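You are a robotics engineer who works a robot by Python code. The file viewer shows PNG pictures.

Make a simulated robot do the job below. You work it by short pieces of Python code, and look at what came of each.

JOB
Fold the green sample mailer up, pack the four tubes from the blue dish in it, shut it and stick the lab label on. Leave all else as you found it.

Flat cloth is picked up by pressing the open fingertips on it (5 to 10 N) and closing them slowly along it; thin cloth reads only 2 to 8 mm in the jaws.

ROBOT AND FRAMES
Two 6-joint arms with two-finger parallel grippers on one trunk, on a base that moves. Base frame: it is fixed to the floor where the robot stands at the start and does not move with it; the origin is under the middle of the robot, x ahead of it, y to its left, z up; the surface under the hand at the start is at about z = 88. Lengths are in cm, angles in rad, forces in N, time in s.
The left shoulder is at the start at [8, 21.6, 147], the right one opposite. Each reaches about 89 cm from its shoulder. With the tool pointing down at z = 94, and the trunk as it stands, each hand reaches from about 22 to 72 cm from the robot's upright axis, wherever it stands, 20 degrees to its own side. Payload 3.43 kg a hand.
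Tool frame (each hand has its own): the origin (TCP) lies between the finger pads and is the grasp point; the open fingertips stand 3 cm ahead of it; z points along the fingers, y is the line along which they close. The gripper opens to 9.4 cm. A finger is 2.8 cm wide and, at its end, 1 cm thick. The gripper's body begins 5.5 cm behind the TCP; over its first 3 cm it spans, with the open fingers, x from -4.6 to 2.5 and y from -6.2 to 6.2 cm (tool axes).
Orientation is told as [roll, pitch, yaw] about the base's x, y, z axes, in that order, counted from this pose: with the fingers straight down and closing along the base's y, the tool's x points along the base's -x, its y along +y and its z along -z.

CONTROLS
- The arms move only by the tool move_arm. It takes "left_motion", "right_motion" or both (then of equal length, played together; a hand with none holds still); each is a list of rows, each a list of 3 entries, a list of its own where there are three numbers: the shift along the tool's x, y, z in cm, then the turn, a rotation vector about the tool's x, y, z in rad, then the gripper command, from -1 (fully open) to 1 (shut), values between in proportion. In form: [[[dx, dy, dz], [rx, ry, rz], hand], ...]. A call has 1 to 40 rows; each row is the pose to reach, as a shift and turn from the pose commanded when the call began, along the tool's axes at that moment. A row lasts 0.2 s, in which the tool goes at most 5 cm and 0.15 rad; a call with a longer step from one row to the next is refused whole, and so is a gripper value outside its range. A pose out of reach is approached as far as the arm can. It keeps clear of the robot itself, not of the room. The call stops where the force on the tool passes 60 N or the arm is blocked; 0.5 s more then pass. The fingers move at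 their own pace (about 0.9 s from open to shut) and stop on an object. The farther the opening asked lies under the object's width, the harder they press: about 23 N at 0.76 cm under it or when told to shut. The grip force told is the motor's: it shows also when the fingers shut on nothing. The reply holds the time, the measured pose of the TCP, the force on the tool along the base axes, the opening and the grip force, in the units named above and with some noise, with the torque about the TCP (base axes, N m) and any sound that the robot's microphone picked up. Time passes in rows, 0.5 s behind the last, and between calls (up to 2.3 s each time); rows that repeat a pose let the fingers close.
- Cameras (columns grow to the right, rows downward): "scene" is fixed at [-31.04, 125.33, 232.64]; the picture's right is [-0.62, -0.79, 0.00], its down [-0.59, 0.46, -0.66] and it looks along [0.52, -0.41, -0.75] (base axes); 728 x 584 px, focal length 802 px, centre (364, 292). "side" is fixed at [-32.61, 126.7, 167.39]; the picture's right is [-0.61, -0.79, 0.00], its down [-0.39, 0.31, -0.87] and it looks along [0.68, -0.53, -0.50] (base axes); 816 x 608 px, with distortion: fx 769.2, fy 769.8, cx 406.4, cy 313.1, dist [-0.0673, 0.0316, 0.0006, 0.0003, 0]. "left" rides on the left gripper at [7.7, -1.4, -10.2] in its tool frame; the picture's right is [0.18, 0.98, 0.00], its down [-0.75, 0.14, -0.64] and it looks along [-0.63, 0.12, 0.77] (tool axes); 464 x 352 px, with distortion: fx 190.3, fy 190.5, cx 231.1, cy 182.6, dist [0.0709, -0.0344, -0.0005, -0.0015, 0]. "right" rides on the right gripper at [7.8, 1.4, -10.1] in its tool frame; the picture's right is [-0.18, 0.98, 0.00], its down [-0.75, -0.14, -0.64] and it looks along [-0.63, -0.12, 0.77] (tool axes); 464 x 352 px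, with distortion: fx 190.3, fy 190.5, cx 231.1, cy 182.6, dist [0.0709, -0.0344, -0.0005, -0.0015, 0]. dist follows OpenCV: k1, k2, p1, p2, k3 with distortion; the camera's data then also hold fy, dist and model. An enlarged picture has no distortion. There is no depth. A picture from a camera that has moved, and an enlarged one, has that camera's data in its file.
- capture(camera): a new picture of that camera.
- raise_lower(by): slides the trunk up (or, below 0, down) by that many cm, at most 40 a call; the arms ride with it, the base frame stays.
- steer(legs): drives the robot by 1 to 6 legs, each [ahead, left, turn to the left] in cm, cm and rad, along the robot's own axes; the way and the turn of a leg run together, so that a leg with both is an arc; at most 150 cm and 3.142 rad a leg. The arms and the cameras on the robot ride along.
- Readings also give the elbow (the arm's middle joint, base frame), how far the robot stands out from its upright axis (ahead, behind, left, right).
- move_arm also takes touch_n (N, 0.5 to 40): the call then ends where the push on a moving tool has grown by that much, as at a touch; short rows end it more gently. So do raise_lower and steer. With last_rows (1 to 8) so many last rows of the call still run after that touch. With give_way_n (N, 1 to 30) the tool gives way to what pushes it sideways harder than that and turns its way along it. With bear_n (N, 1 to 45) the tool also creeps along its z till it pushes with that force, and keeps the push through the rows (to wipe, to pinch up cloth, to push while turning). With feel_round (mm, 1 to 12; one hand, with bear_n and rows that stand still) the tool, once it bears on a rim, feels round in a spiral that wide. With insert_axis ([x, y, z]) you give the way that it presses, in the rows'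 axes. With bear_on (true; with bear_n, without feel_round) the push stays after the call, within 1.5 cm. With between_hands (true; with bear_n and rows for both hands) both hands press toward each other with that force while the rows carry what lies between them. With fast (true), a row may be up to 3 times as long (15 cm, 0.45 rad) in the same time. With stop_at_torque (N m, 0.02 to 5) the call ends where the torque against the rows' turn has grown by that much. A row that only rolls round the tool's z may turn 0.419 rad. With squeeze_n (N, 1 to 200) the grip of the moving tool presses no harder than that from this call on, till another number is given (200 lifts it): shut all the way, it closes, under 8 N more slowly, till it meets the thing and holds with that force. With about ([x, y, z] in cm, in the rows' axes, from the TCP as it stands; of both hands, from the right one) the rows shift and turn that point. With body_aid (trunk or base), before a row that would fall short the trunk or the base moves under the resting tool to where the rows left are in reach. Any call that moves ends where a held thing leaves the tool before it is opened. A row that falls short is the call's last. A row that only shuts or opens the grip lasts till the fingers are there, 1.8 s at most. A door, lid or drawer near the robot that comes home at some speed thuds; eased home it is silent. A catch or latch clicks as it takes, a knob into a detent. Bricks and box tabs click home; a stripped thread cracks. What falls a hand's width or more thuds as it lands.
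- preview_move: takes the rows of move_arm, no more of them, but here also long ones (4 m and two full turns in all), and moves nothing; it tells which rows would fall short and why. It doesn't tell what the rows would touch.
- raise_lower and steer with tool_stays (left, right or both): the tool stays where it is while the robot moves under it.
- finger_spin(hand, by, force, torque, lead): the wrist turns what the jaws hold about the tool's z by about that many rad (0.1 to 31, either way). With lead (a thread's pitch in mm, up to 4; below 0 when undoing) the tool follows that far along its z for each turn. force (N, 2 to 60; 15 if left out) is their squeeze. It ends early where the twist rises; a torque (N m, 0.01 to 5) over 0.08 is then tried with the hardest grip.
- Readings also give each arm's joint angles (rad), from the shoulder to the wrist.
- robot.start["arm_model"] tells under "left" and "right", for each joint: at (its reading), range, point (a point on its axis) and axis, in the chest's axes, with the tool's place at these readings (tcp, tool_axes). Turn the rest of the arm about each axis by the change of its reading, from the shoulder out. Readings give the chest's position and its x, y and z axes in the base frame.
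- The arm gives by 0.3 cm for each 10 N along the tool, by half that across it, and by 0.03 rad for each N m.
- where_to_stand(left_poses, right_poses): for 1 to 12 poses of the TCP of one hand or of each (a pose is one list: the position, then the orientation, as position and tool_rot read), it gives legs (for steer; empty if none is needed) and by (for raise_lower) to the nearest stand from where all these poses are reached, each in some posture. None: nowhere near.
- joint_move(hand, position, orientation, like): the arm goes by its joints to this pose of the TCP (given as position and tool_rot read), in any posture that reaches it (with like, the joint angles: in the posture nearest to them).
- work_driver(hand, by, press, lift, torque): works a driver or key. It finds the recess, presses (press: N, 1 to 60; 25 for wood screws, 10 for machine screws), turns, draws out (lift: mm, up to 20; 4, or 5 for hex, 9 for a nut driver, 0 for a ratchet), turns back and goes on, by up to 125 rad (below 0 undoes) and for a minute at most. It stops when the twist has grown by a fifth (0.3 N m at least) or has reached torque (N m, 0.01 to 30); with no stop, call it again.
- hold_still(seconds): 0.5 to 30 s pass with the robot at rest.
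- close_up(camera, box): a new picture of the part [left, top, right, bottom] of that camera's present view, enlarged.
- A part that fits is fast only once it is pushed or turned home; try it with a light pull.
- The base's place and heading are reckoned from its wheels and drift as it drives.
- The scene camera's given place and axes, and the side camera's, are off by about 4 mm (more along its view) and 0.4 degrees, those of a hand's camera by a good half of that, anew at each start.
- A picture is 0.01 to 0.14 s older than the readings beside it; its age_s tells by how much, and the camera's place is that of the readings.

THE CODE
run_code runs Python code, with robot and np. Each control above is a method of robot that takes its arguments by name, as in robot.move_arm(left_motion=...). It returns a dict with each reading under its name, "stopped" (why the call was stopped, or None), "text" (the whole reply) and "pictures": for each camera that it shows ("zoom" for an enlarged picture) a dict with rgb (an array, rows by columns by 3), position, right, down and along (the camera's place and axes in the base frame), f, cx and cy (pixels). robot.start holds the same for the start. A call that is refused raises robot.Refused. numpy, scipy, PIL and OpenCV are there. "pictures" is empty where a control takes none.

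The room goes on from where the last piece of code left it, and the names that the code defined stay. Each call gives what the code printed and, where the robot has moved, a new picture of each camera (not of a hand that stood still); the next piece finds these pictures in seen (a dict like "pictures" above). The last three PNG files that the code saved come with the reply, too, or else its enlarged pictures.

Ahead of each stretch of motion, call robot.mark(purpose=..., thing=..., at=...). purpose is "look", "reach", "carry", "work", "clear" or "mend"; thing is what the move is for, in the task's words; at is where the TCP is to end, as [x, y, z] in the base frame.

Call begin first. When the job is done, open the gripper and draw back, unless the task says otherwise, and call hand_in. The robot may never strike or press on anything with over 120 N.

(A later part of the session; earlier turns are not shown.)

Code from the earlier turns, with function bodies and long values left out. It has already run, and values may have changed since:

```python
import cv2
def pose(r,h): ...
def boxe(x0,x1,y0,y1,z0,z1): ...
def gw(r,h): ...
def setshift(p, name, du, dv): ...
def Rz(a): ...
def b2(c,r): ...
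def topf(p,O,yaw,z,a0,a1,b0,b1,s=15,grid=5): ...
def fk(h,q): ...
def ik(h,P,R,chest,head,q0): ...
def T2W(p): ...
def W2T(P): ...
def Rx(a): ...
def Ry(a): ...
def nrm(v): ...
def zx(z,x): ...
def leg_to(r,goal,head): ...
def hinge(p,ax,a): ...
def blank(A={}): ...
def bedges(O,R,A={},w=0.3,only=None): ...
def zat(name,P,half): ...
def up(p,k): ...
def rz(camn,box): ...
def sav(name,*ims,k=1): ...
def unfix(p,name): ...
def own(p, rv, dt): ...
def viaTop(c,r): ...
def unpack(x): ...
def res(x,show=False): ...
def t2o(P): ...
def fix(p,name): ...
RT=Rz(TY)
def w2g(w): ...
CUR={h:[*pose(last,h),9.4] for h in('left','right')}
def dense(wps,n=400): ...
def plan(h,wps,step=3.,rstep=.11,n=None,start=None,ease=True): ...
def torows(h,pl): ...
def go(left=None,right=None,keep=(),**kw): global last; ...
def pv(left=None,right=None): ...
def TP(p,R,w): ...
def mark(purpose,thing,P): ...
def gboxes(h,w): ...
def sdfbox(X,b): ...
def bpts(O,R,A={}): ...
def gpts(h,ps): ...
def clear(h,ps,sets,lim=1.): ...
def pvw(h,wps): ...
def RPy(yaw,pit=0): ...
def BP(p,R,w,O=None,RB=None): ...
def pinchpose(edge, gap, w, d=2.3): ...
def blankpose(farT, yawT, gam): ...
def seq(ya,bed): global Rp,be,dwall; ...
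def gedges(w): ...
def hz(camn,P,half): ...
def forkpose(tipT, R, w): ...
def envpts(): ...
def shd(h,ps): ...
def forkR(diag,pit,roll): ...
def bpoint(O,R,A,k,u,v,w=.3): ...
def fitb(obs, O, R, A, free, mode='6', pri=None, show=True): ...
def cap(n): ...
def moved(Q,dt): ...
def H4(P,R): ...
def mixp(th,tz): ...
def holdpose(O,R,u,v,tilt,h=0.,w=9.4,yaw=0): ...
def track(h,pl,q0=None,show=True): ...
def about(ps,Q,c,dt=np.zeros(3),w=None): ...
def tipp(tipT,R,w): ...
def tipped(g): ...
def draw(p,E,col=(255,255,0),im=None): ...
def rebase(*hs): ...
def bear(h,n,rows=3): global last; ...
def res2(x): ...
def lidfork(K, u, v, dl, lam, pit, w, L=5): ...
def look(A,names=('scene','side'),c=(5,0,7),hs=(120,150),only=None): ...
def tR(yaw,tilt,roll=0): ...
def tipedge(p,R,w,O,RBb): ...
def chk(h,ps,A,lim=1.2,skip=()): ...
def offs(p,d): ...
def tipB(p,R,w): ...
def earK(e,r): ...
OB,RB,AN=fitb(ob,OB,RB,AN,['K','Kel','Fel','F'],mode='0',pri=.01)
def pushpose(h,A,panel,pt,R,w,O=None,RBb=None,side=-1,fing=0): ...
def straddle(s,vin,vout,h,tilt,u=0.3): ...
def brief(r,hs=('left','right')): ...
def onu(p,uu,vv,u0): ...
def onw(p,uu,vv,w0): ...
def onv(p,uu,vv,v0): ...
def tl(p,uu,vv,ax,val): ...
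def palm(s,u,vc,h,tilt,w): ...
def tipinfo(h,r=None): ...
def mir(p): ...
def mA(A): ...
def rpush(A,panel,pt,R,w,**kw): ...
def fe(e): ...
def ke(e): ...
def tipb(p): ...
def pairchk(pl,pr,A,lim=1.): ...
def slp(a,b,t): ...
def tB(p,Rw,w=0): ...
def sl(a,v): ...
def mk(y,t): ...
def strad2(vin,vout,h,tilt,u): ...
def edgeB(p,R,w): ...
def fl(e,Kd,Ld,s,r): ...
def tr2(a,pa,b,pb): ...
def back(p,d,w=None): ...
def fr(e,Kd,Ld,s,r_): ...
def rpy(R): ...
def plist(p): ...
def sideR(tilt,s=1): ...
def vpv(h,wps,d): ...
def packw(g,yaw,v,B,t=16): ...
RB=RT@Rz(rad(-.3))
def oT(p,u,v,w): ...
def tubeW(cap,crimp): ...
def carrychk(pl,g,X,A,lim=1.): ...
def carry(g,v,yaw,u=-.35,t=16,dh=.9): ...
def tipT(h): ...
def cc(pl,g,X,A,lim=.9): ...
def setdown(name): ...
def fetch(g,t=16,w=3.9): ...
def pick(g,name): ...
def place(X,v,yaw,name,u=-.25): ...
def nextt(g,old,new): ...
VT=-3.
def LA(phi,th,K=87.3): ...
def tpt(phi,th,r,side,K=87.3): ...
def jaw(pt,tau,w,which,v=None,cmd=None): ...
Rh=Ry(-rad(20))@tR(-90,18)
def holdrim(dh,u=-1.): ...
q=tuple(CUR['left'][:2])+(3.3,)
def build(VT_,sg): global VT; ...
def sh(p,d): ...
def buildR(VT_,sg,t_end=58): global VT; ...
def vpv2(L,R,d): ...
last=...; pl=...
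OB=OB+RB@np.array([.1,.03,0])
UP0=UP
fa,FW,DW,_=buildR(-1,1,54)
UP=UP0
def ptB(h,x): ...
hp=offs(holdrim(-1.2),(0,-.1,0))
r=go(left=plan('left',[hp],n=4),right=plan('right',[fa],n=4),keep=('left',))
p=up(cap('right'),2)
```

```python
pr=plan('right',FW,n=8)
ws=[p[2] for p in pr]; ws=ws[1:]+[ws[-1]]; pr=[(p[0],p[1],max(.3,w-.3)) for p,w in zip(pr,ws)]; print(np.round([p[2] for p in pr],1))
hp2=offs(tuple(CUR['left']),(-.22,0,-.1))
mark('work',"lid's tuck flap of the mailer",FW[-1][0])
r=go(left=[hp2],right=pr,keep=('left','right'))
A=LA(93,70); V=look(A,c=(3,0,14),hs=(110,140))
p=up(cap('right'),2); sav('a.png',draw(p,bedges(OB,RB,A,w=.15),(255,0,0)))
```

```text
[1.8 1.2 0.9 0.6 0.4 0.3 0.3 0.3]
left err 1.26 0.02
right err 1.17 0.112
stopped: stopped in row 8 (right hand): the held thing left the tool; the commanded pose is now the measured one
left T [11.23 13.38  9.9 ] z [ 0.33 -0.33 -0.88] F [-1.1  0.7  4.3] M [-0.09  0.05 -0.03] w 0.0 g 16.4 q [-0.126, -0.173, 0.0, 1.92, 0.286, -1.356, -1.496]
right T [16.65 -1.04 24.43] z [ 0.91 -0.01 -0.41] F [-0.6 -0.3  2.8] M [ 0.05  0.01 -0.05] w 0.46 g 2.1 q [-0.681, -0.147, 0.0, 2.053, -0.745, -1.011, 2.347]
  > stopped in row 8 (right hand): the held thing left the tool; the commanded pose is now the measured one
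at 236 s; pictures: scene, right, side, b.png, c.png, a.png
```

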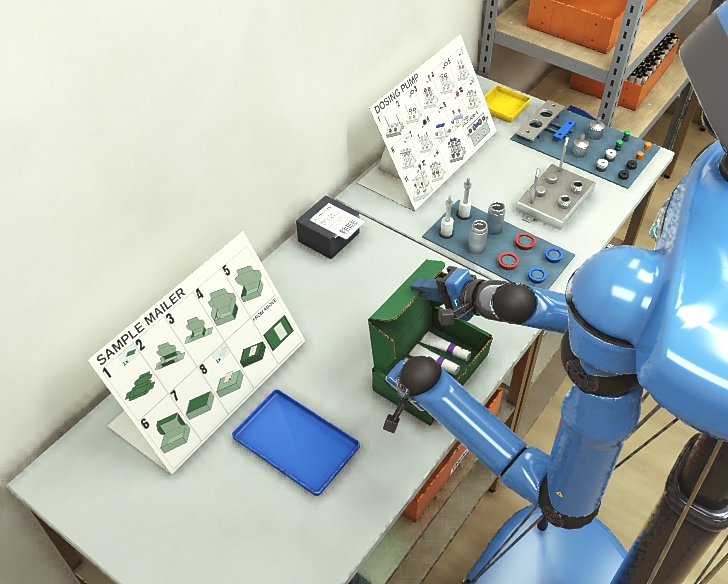

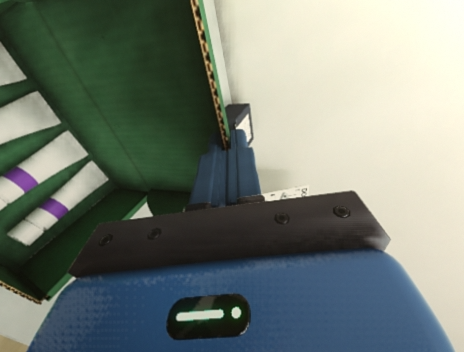

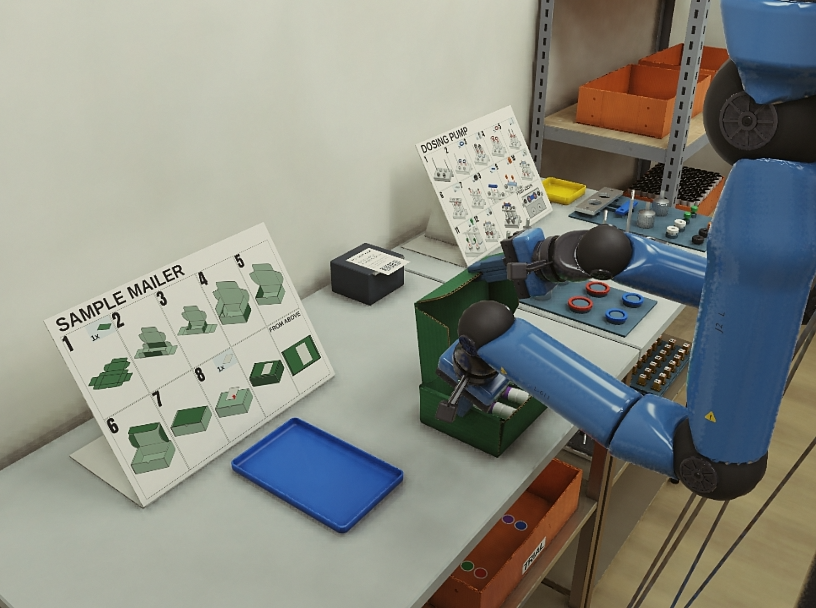

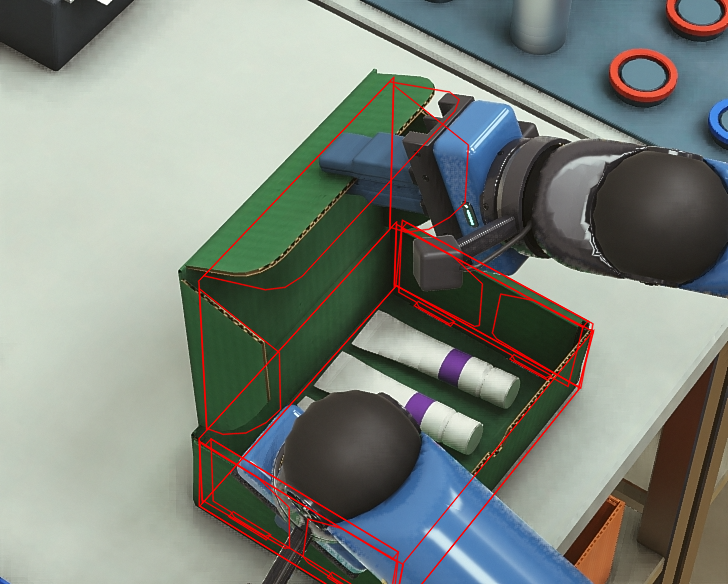

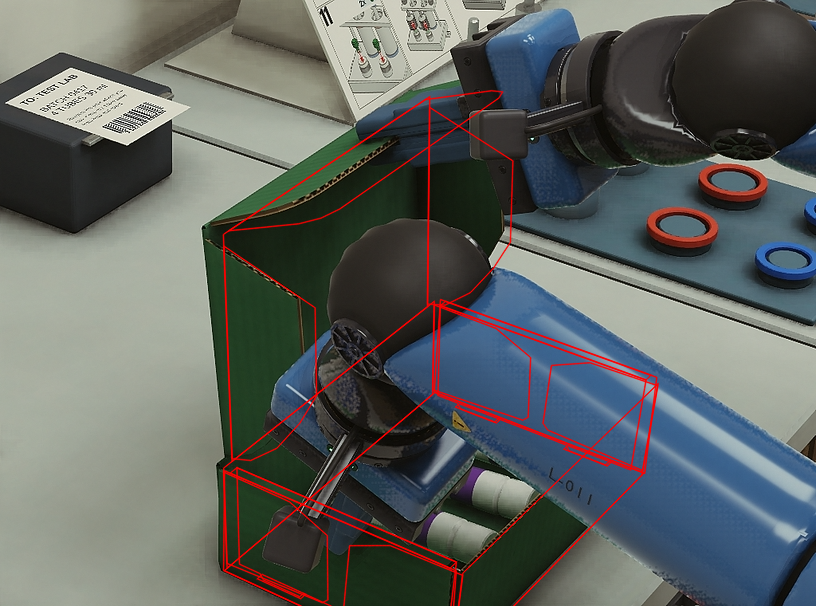

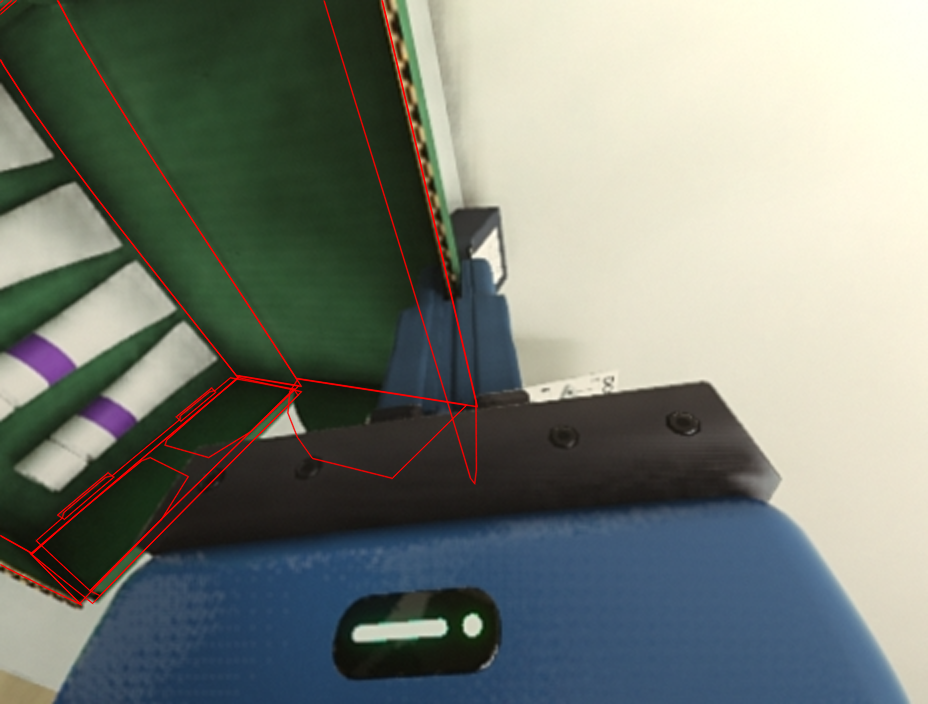

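```python
Vs,Vd=V['scene'],V['side']
obs=[(Vs,'L',(28.8,10.5,.15),(181,270)),(Vs,'L',(28.8,-10.5,.15),(375,70)),(Vs,'Dl',(26.06,16.3,.15),(266,343)),(Vs,'Ol',(7.5,11.6,0),(196,503)),(Vs,'Or',(-7.5,-18.6,.15),(588,323)),
(Vd,'L',(28.8,10.5,.15),(204,226)),(Vd,'Dl',(26.06,16.3,.15),(298,296)),(Vd,'Ol',(7.5,11.6,0),(221,570)),(Vd,'Or',(-7.5,-18.6,.15),(656,378))]
O3,R3,A3=fitb(obs,OB,RB,A,['K','L'],'3',pri=.03)
rebase('left','right'); print('pads',ptB('right',[0,.23,3]),ptB('right',[0,-.23,3]),'tilt',np.degrees(np.arccos(-pose(last,'right')[1][2,2])))
for th in (66,70,74): print(th,tpt(180-A3['K']-A3['L'],th,4.1,0,A3['K']).round(2))
A3['T']=70; sav('b.png',draw(Vs,bedges(O3,R3,A3,w=.15),(255,0,0))); sav('c.png',draw(Vd,bedges(O3,R3,A3,w=.15),(255,0,0)))
```

```text
res [0.1  0.17 0.21 0.17 0.21 0.12 0.04 0.07 0.14]
O [13.14  0.02  0.  ] rpy [ 0.   0.  -0.4] {'K': 85.1, 'L': -1.5, 'F': 87.5, 'Dl': 90.5, 'Dr': 91.0, 'T': 70.0, 'Kel': 90.0, 'Ker': 90.0, 'Fel': 90.0, 'Ol': 90.0, 'Il': 180.0, 'Fer': 90.0, 'Or': 90.0, 'Ir': 180.0}
pads [ 6.46 -1.08 23.4 ] [ 6.27 -1.08 22.98] tilt 65.60399236758725
66 [ 6.11 23.46]
70 [ 5.98 23.21]
74 [ 5.86 22.95]
at 236 s; pictures: b.png, c.png
```

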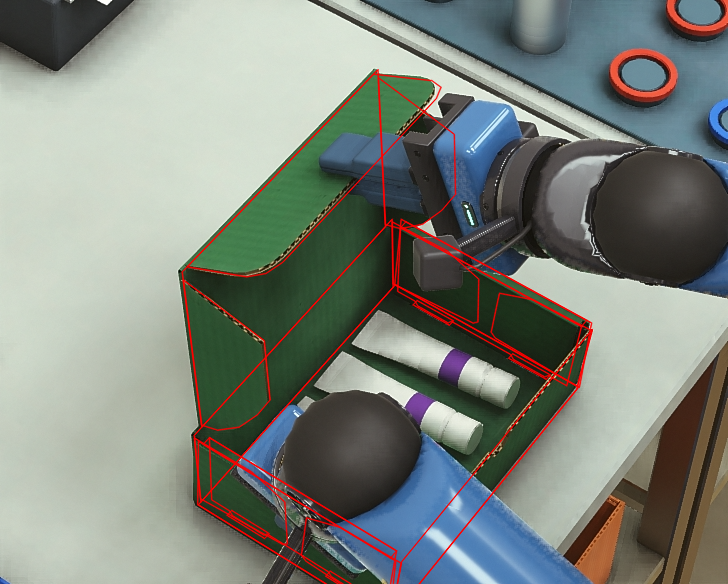

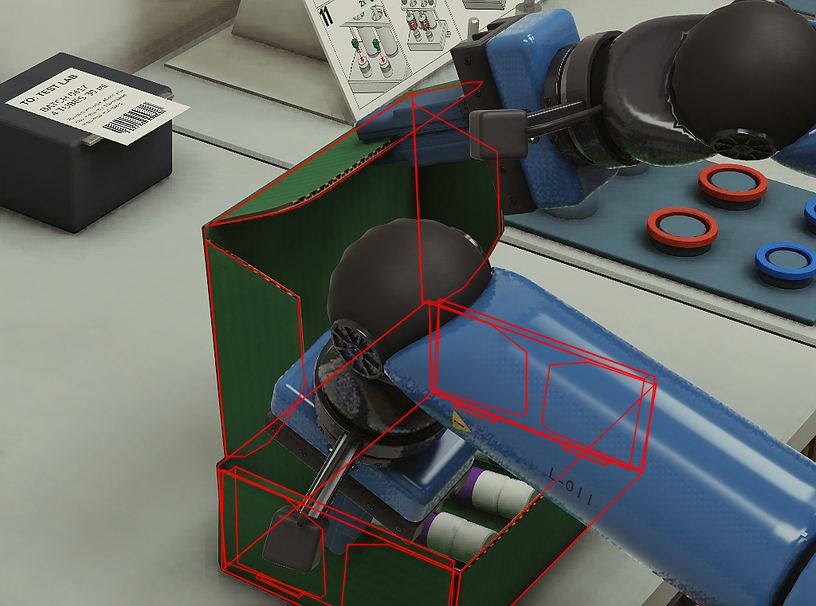

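```python
OB,RB=O3,R3; VT=-1.1; RC=3.7
def dj(phi,th,tau,K,w=4.5,cmd=None,r_=None): return jaw(tpt(phi,th,r_ or RC,.2,K),tau,w,1,cmd=cmd)
hp3=offs(tuple(CUR['left']),(-.2,-.05,-1.15))
c0=tuple(CUR['right'])
pr=[(c0[0],c0[1],1.6),dj(96,71,65.5,85.5,1.3,2.7),dj(95,74,65.5,86,2.3,3.8),dj(93.5,77,65.5,87,3.4,4.5),dj(91,81,65.5,88,4.4,4.5)]
pr+=plan('right',[dj(82,89,64,90),dj(70,93,62,90.5),dj(58,95,60,90.5)],step=1.7,start=pr[-1],ease=False)
pr.insert(-1,((pr[-2][0]*.3+pr[-1][0]*.7),pr[-1][1],4.5))
pl=plan('left',[hp3],n=2,ease=False)
print(len(pr),robot.preview_move(left_motion=torows('left',pl+[pl[-1]]*(len(pr)-2)),right_motion=torows('right',pr))['text'])
mark('work','lid of the mailer',pr[-1][0])
r=go(left=pl,right=pr,keep=('left','right'))
A=LA(58,95,90); V=look(A,c=(2,0,10),hs=(100,130))
p=up(cap('right'),2); sav('a.png',draw(p,bedges(OB,RB,A,w=.15),(255,0,0)))
```

```text
12 every row is in reach
left err 1.08 0.022
right err 0.45 0.013
stopped: None
left T [11.17 13.26  9.82] z [ 0.35 -0.34 -0.87] F [ 0.4  1.1 23.3] M [-0.37 -0.03  0.01] w 0.0 g 17.1 q [-0.124, -0.18, 0.0, 1.913, 0.298, -1.325, -1.504]
right T [ 5.67 -0.98 16.99] z [ 0.87  0.   -0.49] F [-1.4  2.6  2.4] M [-0.02 -0.18  0.07] w 4.6 g 1.5 q [-0.953, -0.368, 0.0, 2.049, -0.908, -1.096, 2.702]
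at 239 s; pictures: scene, right, side, b.png, c.png, a.png
```

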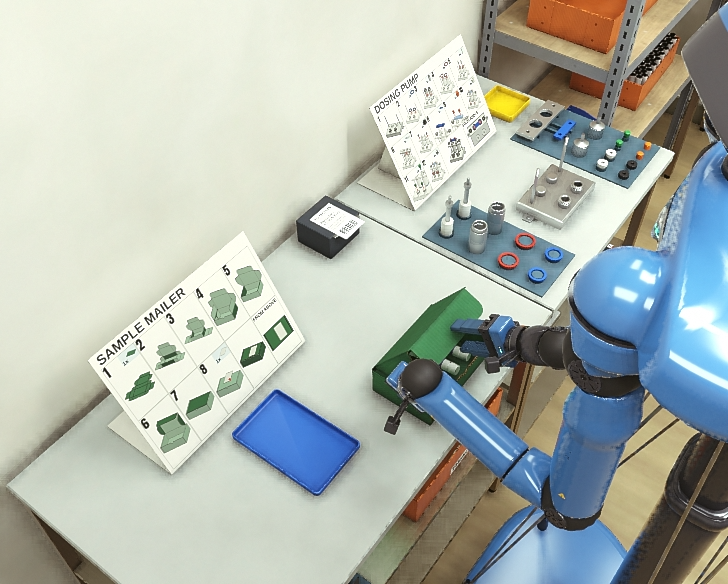

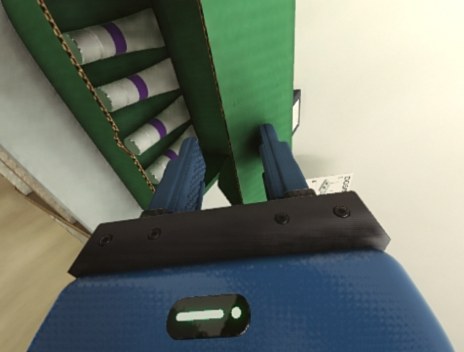

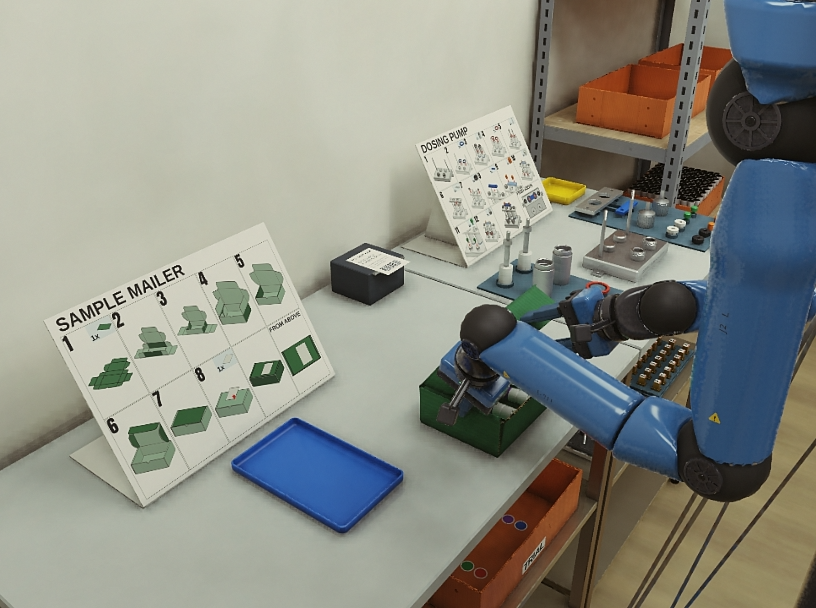

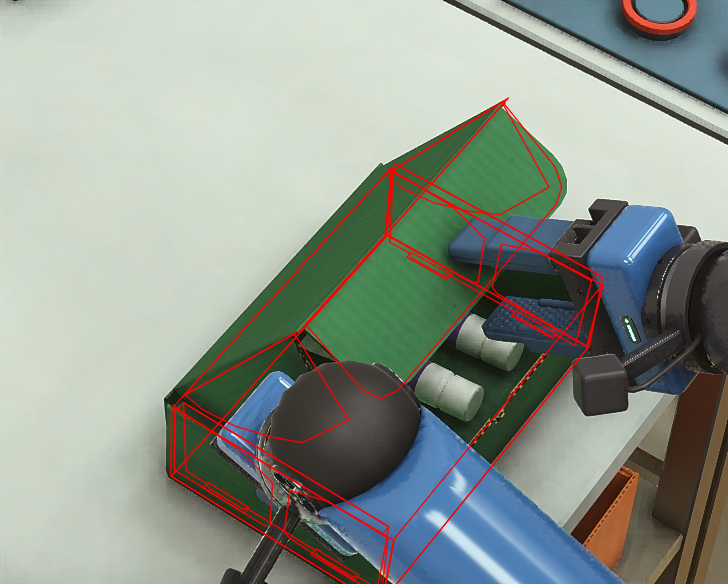

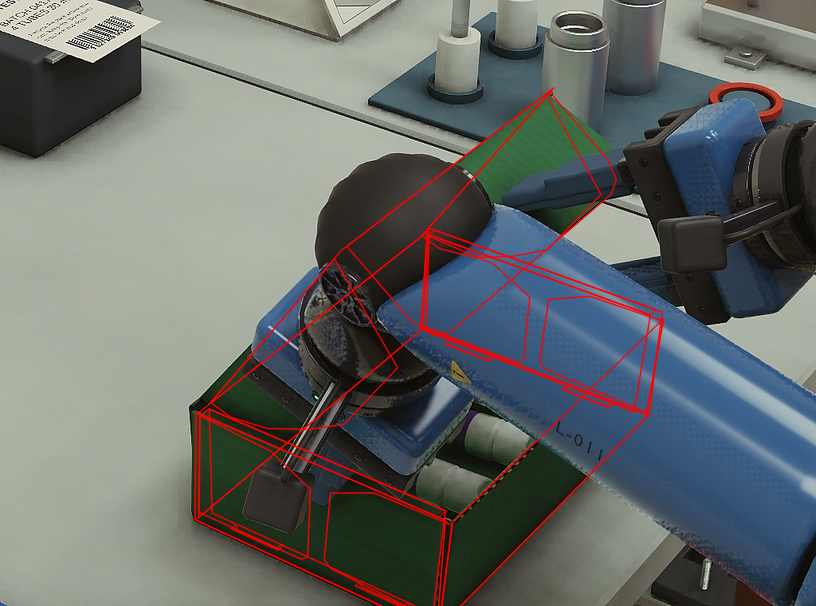

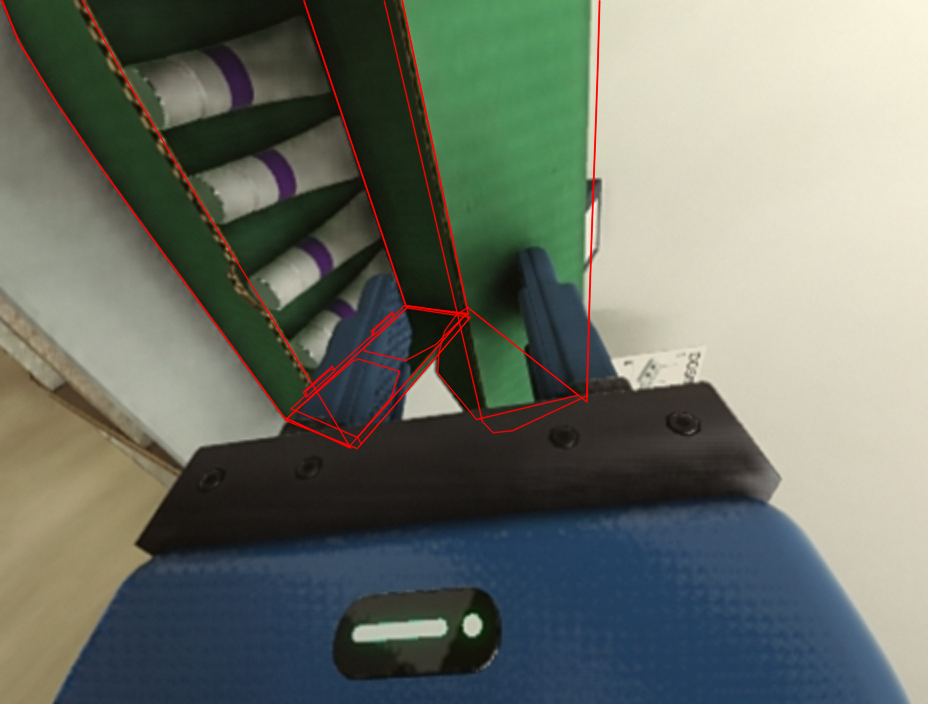

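```python
Vs,Vd=V['scene'],V['side']
obs=[(Vs,'L',(28.8,-10.5,.0),(503,101)),(Vs,'L',(28.8,10.5,.1),(296,334)),(Vs,'K',(14.36,11.32,.1),(165,400)),(Vs,'K',(14.36,-11.32,.1),(382,164)),(Vs,'Ol',(7.5,11.6,0),(168,476)),
(Vd,'L',(28.8,-10.5,0),(549,92)),(Vd,'K',(14.36,11.32,.1),(190,406)),(Vd,'Ol',(7.5,11.6,0),(192,518)),(Vd,'Or',(-7.5,-18.6,.15),(661,314))]
O3,R3,A3=fitb(obs,OB,RB,A,['K','L'],'3',pri=.02)
pad=ptB('right',[0,2.3,3]); phi=180-A3['K']-A3['L']; C=tpt(phi,0,0,0,A3['K']); d=pad[[0,2]]-C; print('phi',phi,'pad',pad,'r',np.linalg.norm(d),'theta',np.degrees(np.arctan2(d[1],d[0]))%360-180+phi+np.degrees(.2/np.linalg.norm(d)))
print('tuck tip edge',[onv(p,*px,v) for px,v in [((405,20),0),((440,190),-3)]])
A3['T']=93; sav('a.png',draw(p,bedges(O3,R3,A3,w=.15),(255,0,0)))
sav('b.png',cv2.convertScaleAbs(up(hz('left',OB+RB@np.array([4,10.8,8]),80),2)['rgb'],alpha=2))
sav('c.png',cv2.convertScaleAbs(up(hz('right',OB+RB@np.array([3,-10.8,8]),40),2)['rgb'],alpha=2.5))
```

```text
res [0.08 0.06 0.02 0.08 0.08 0.03 0.11 0.15 0.08]
O [13.17  0.1   0.  ] rpy [ 0.   0.  -0.6] {'K': 85.4, 'L': 39.0, 'F': 87.5, 'Dl': 90.5, 'Dr': 91.0, 'T': 95.0, 'Kel': 90.0, 'Ker': 90.0, 'Fel': 90.0, 'Ol': 90.0, 'Il': 180.0, 'Fer': 90.0, 'Or': 90.0, 'Ir': 180.0}
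phi 55.62234942233669 pad [-3.72 -1.03 17.51] r 3.851898055213462 theta 80.63971262209985
tuck tip edge [array([-127.91,    0.  ,  102.74]), array([13.28, -3.  ,  2.77])]
at 239 s; pictures: a.png, b.png, c.png
```

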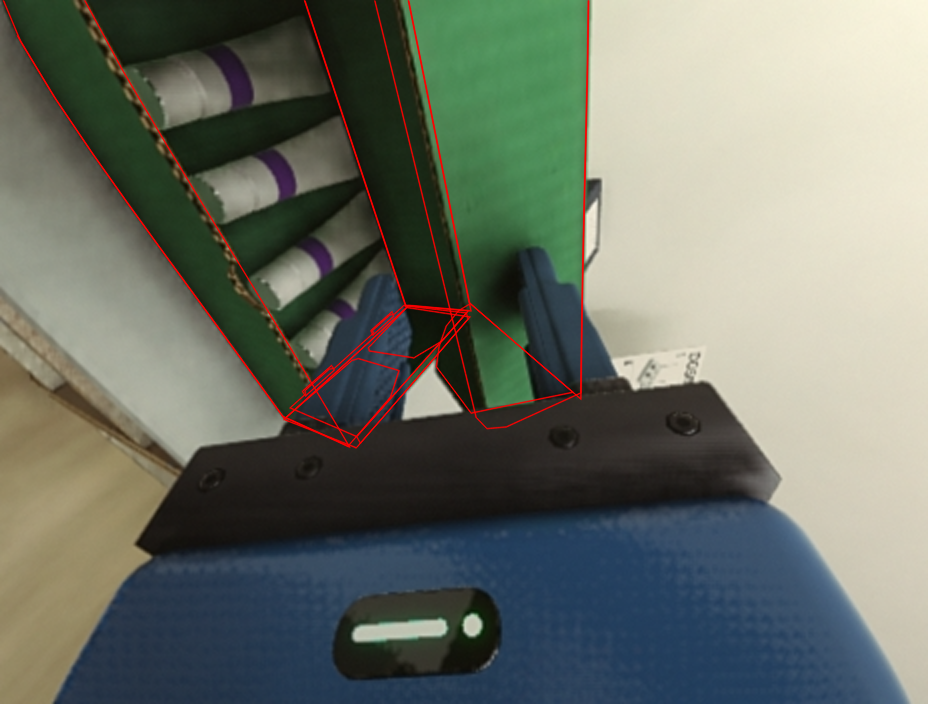

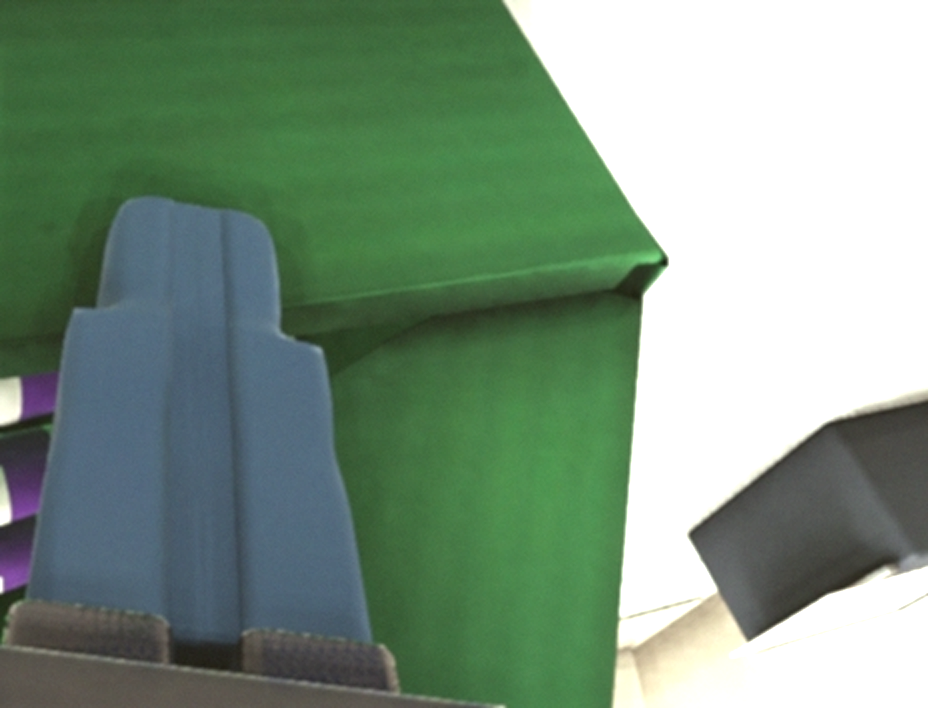

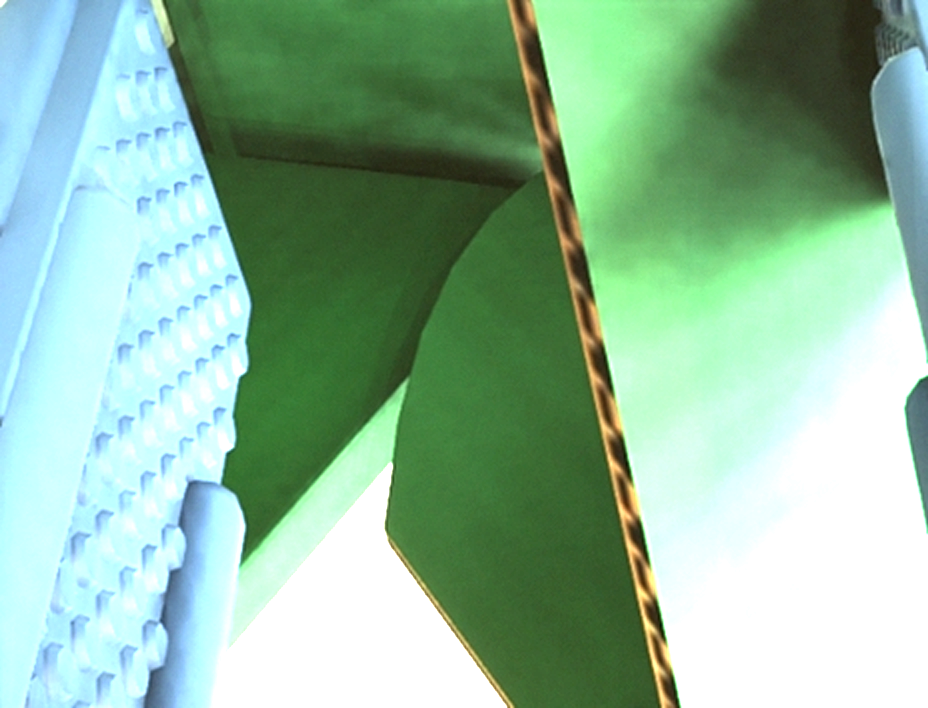

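```python
OB,RB=O3,R3
Zs=up(zat('scene',OB+RB@np.array([-4,-2,16.]),50),1.4); Zd=up(zat('side',OB+RB@np.array([-4,-4,16.]),60),1.3); Zr=up(hz('right',OB+RB@np.array([-4,0,17.]),70),2)
def ln(u,w): return (OB+RB@np.array([u,-9,w]),OB+RB@np.array([u,9,w]))
for nm,Z in(('a.png',Zs),('b.png',Zd),('c.png',Zr)):
    im=draw(Z,[ln(*tpt(55.6,93,6.33,0,85.4)),ln(*tpt(55.6,93,0,0,85.4))],(255,0,0)); Z2=dict(Z); Z2['rgb']=im if not isinstance(im,dict) else im['rgb']
    im=draw(Z2,[ln(*tpt(55.6,81,6.33,0,85.4)),ln(pad[0],pad[2])],(255,255,0)); sav(nm,im)
```

```text
at 239 s; pictures: a.png, b.png, c.png
```

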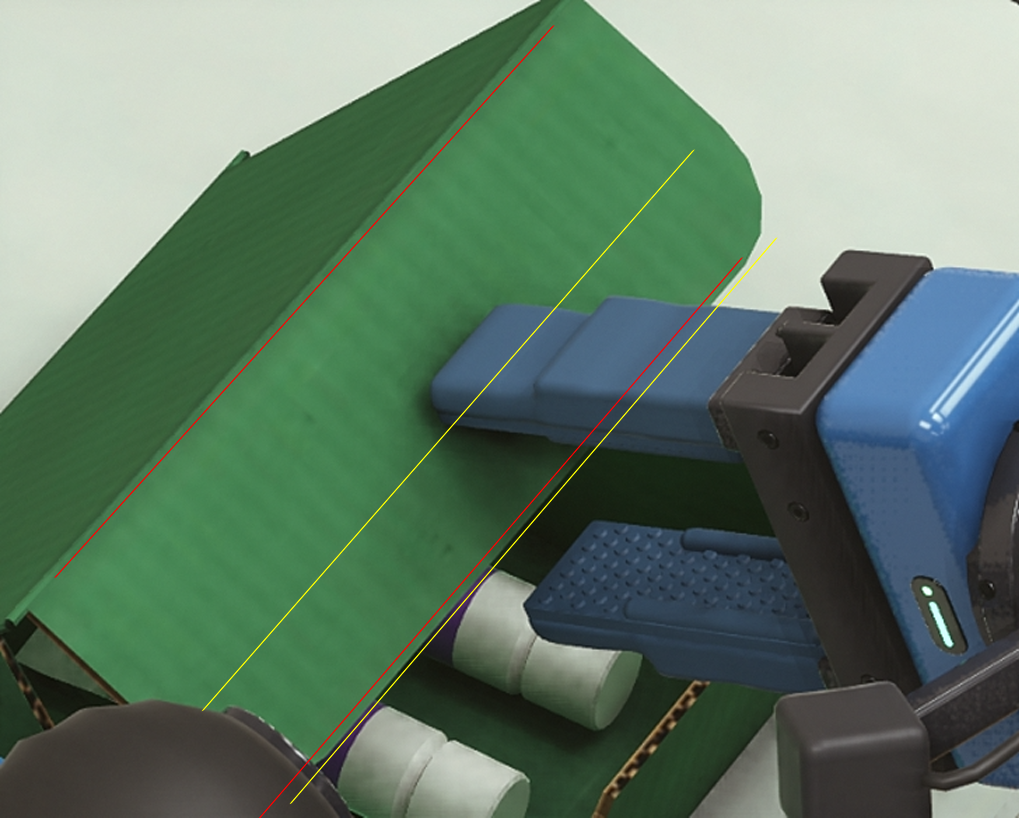

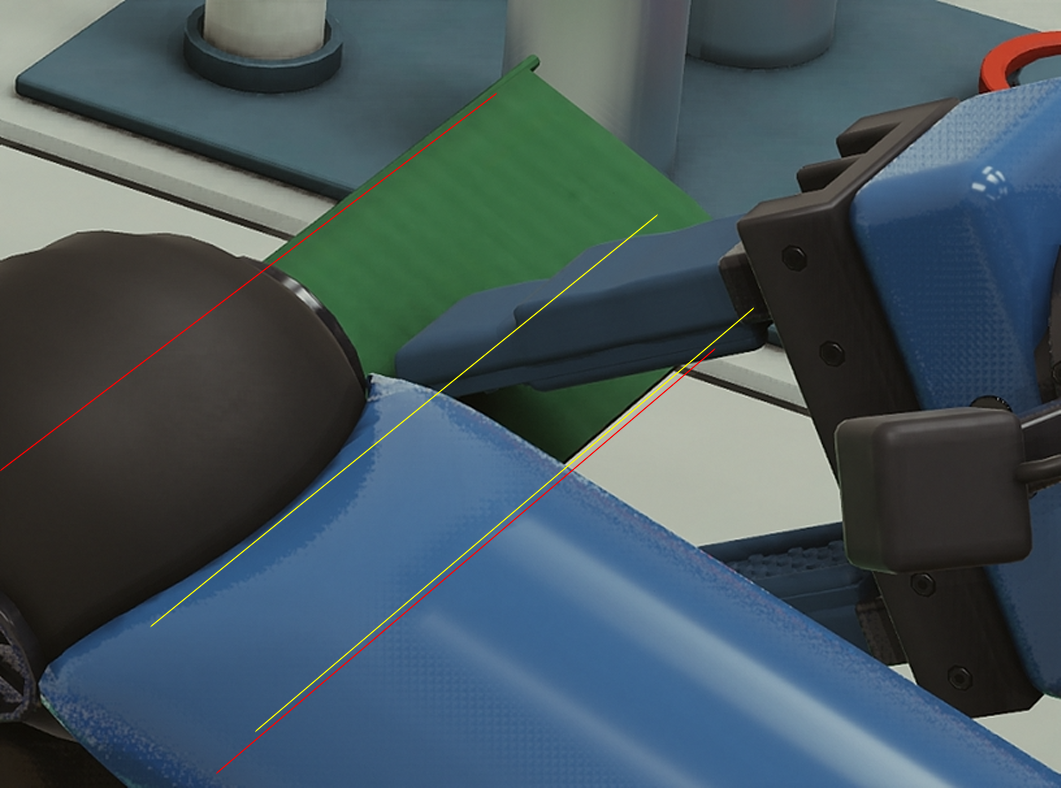

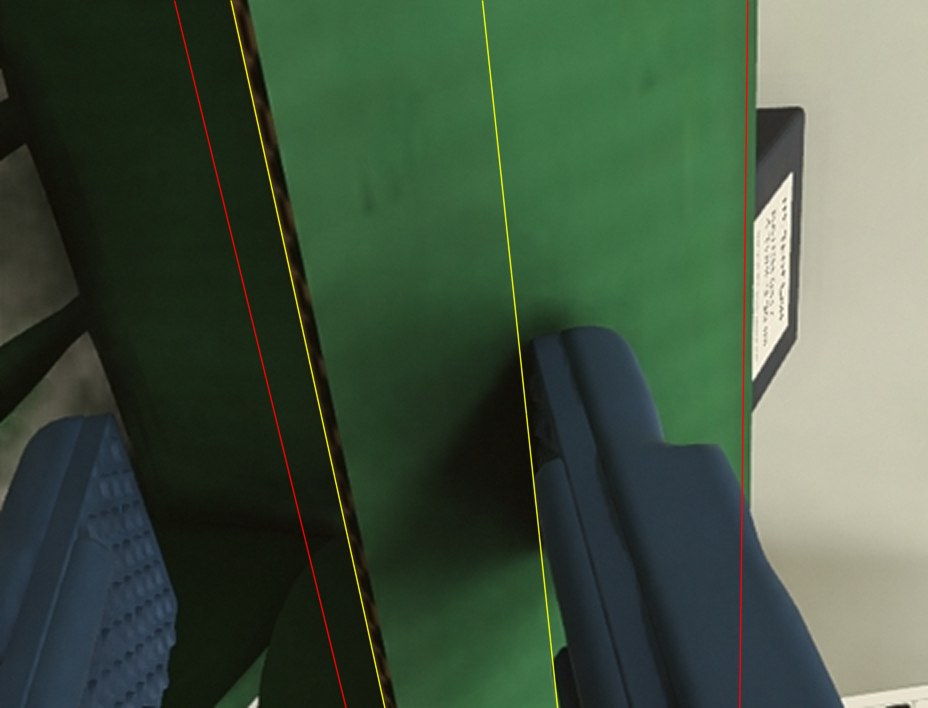

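```python
import inspect
brief(last)
rebase('right')
K=85.4
o=look(LA(55.6,80.5,K),c=(-1,0,12),hs=(110,140))
sav('a.png',up(cap('right')['rgb'],2) if False else cap('right')['rgb'])
for phi,th in [(55.6,80.5),(45,88),(40,92),(35,95),(32,96),(28,96),(25,96),(22,95),(18,94),(10,92),(0,90)]:
    print(phi,th,'tip',tpt(phi,th,6.33,0,K).round(2),'pad',tpt(phi,th,3.85,.2,K).round(2),'crease',tpt(phi,th,0,0,K).round(2))
print(AN)
```

```text
stopped: None
left T [11.17 13.26  9.82] z [ 0.35 -0.34 -0.87] F [ 0.4  1.1 23.3] M [-0.37 -0.03  0.01] w 0.0 g 17.1 q [-0.124, -0.18, 0.0, 1.913, 0.298, -1.325, -1.504]
right T [ 5.67 -0.98 16.99] z [ 0.87  0.   -0.49] F [-1.4  2.6  2.4] M [-0.02 -0.18  0.07] w 4.6 g 1.5 q [-0.953, -0.368, 0.0, 2.049, -0.908, -1.096, 2.702]
55.6 80.5 tip [-5.9  16.29] pad [-3.73 17.51] crease [-0.15 18.95]
45 88 tip [-6.84 12.93] pad [-5.16 14.77] crease [-2.21 17.25]
40 92 tip [-6.95 11.33] pad [-5.59 13.41] crease [-3.06 16.32]
35 95 tip [-6.99  9.84] pad [-5.92 12.09] crease [-3.82 15.32]
32 96 tip [-7.02  9.  ] pad [-6.11 11.32] crease [-4.24 14.69]
28 96 tip [-7.12  7.95] pad [-6.37 10.32] crease [-4.75 13.82]
25 96 tip [-7.14  7.16] pad [-6.53  9.57] crease [-5.08 13.14]
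22 95 tip [-7.24  6.39] pad [-6.7   8.82] crease [-5.38 12.45]
18 94 tip [-7.26  5.36] pad [-6.85  7.81] crease [-5.73 11.5 ]
10 92 tip [-7.1   3.28] pad [-6.95  5.76] crease [-6.22  9.55]
0 90 tip [-6.44  0.71] pad [-6.64  3.19] crease [-6.44  7.04]
{'K': 87.3, 'L': -0.6, 'F': 87.5, 'Dl': 90.5, 'Dr': 91, 'T': 0, 'Kel': 90, 'Ker': 90, 'Fel': 90, 'Ol': 90, 'Il': 180, 'Fer': 90, 'Or': 90, 'Ir': 180}
at 239 s; pictures: b.png, c.png, a.png
```

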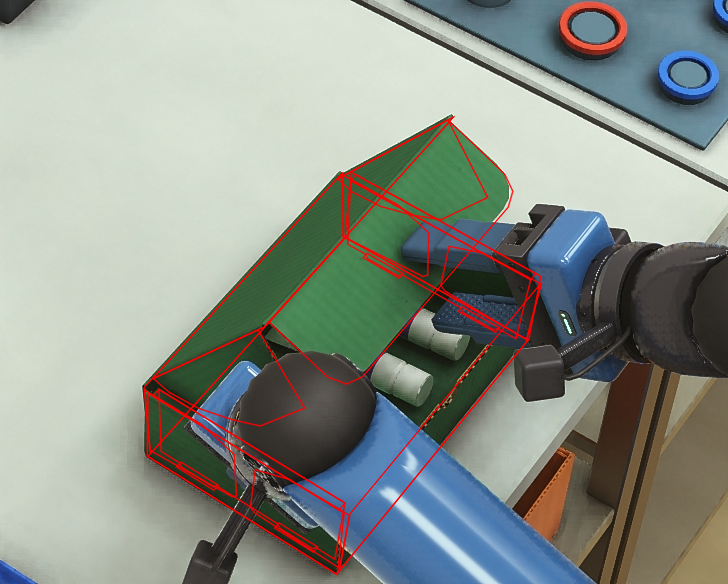

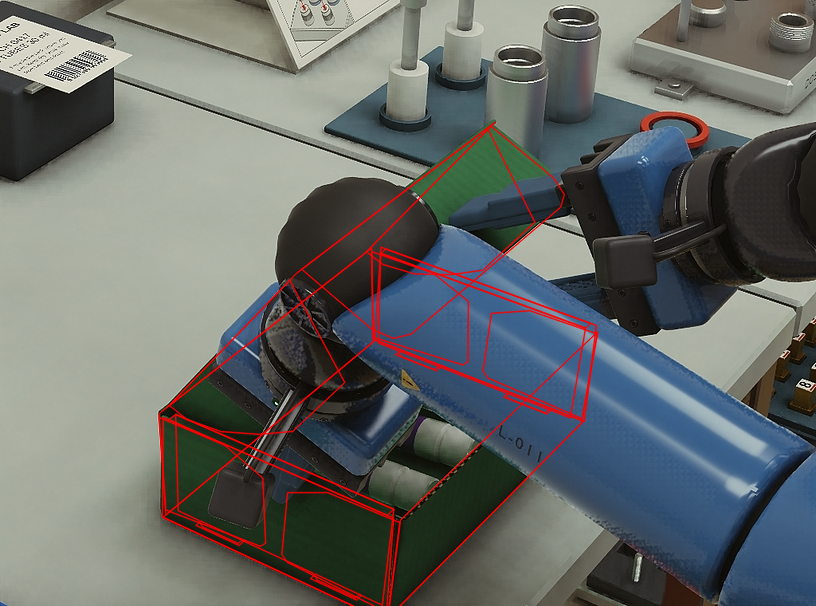

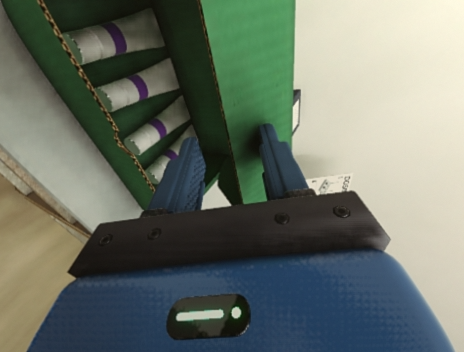

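```python
K=85.4
seq=[(50,84.5,59),(45,88.5,58),(40,92.5,57),(35,95.5,56),(29,98,55)]
wps=[dj(p,t,ta,K,w=4.5,r_=3.85) for p,t,ta in seq]
for (p,t,ta),w_ in zip(seq,wps): print(p,tipb(w_),chk('right',w_,LA(p,t,K),lim=1.0))
pl=plan('right',wps,step=0.9)
print(len(pl)); 
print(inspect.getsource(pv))
pv('right',pl)
```

```text
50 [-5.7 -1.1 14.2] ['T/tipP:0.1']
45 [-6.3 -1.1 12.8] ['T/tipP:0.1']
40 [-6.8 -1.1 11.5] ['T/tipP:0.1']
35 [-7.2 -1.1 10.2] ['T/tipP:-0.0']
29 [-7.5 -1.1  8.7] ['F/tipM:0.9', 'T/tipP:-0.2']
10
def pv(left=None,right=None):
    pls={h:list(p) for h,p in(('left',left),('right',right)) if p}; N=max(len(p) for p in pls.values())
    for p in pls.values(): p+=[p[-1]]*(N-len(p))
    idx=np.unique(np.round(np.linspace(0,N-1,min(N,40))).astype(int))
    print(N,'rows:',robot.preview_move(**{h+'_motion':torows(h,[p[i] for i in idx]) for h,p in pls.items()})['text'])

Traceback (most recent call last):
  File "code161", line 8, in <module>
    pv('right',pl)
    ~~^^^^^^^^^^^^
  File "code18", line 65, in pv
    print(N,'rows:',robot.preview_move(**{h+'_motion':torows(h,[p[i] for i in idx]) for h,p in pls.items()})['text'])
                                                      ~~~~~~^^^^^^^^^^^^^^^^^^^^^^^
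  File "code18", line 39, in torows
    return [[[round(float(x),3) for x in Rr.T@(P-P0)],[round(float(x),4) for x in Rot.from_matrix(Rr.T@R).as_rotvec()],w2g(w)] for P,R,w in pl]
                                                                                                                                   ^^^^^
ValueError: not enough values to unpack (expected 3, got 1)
at 239 s; pictures: none, as the robot has not moved
```

```python
pv(right=pl)
mark('work','mailer lid and tuck flap',pl[-1][0])
r=go(right=pl,keep=('left',))
print('pad',ptB('right',[0,r['right_width']/2,3]),ptB('right',[0,-r['right_width']/2,3]))
o=look(LA(29,98,K),c=(-3,0,9),hs=(100,130))
pr=cap('right'); sav('a.png',draw(up(pr,2),bedges(OB,RB,LA(29,98,K),w=.15,only=('T','F','L')),(255,0,0)))
```

```text
10 rows: every row is in reach
right err 0.34 0.008
stopped: None
left T [11.17 13.25  9.83] z [ 0.35 -0.33 -0.87] F [ 1.1  1.2 23.3] M [-0.38 -0.06  0.03] w 0.0 g 16.7 q [-0.124, -0.18, 0.0, 1.913, 0.295, -1.323, -1.504]
right T [ 3.1 -1.  10.1] z [ 0.82 -0.01 -0.57] F [-7.3 -1.5  2.8] M [ 0.08 -0.24 -0.05] w 4.54 g 0.1 q [-1.019, -0.368, 0.0, 1.883, -0.908, -1.096, 2.852]
pad [-6.3  -1.23 10.25] [-8.89 -1.22  6.52]
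at 242 s; pictures: scene, right, side, b.png, c.png, a.png
```

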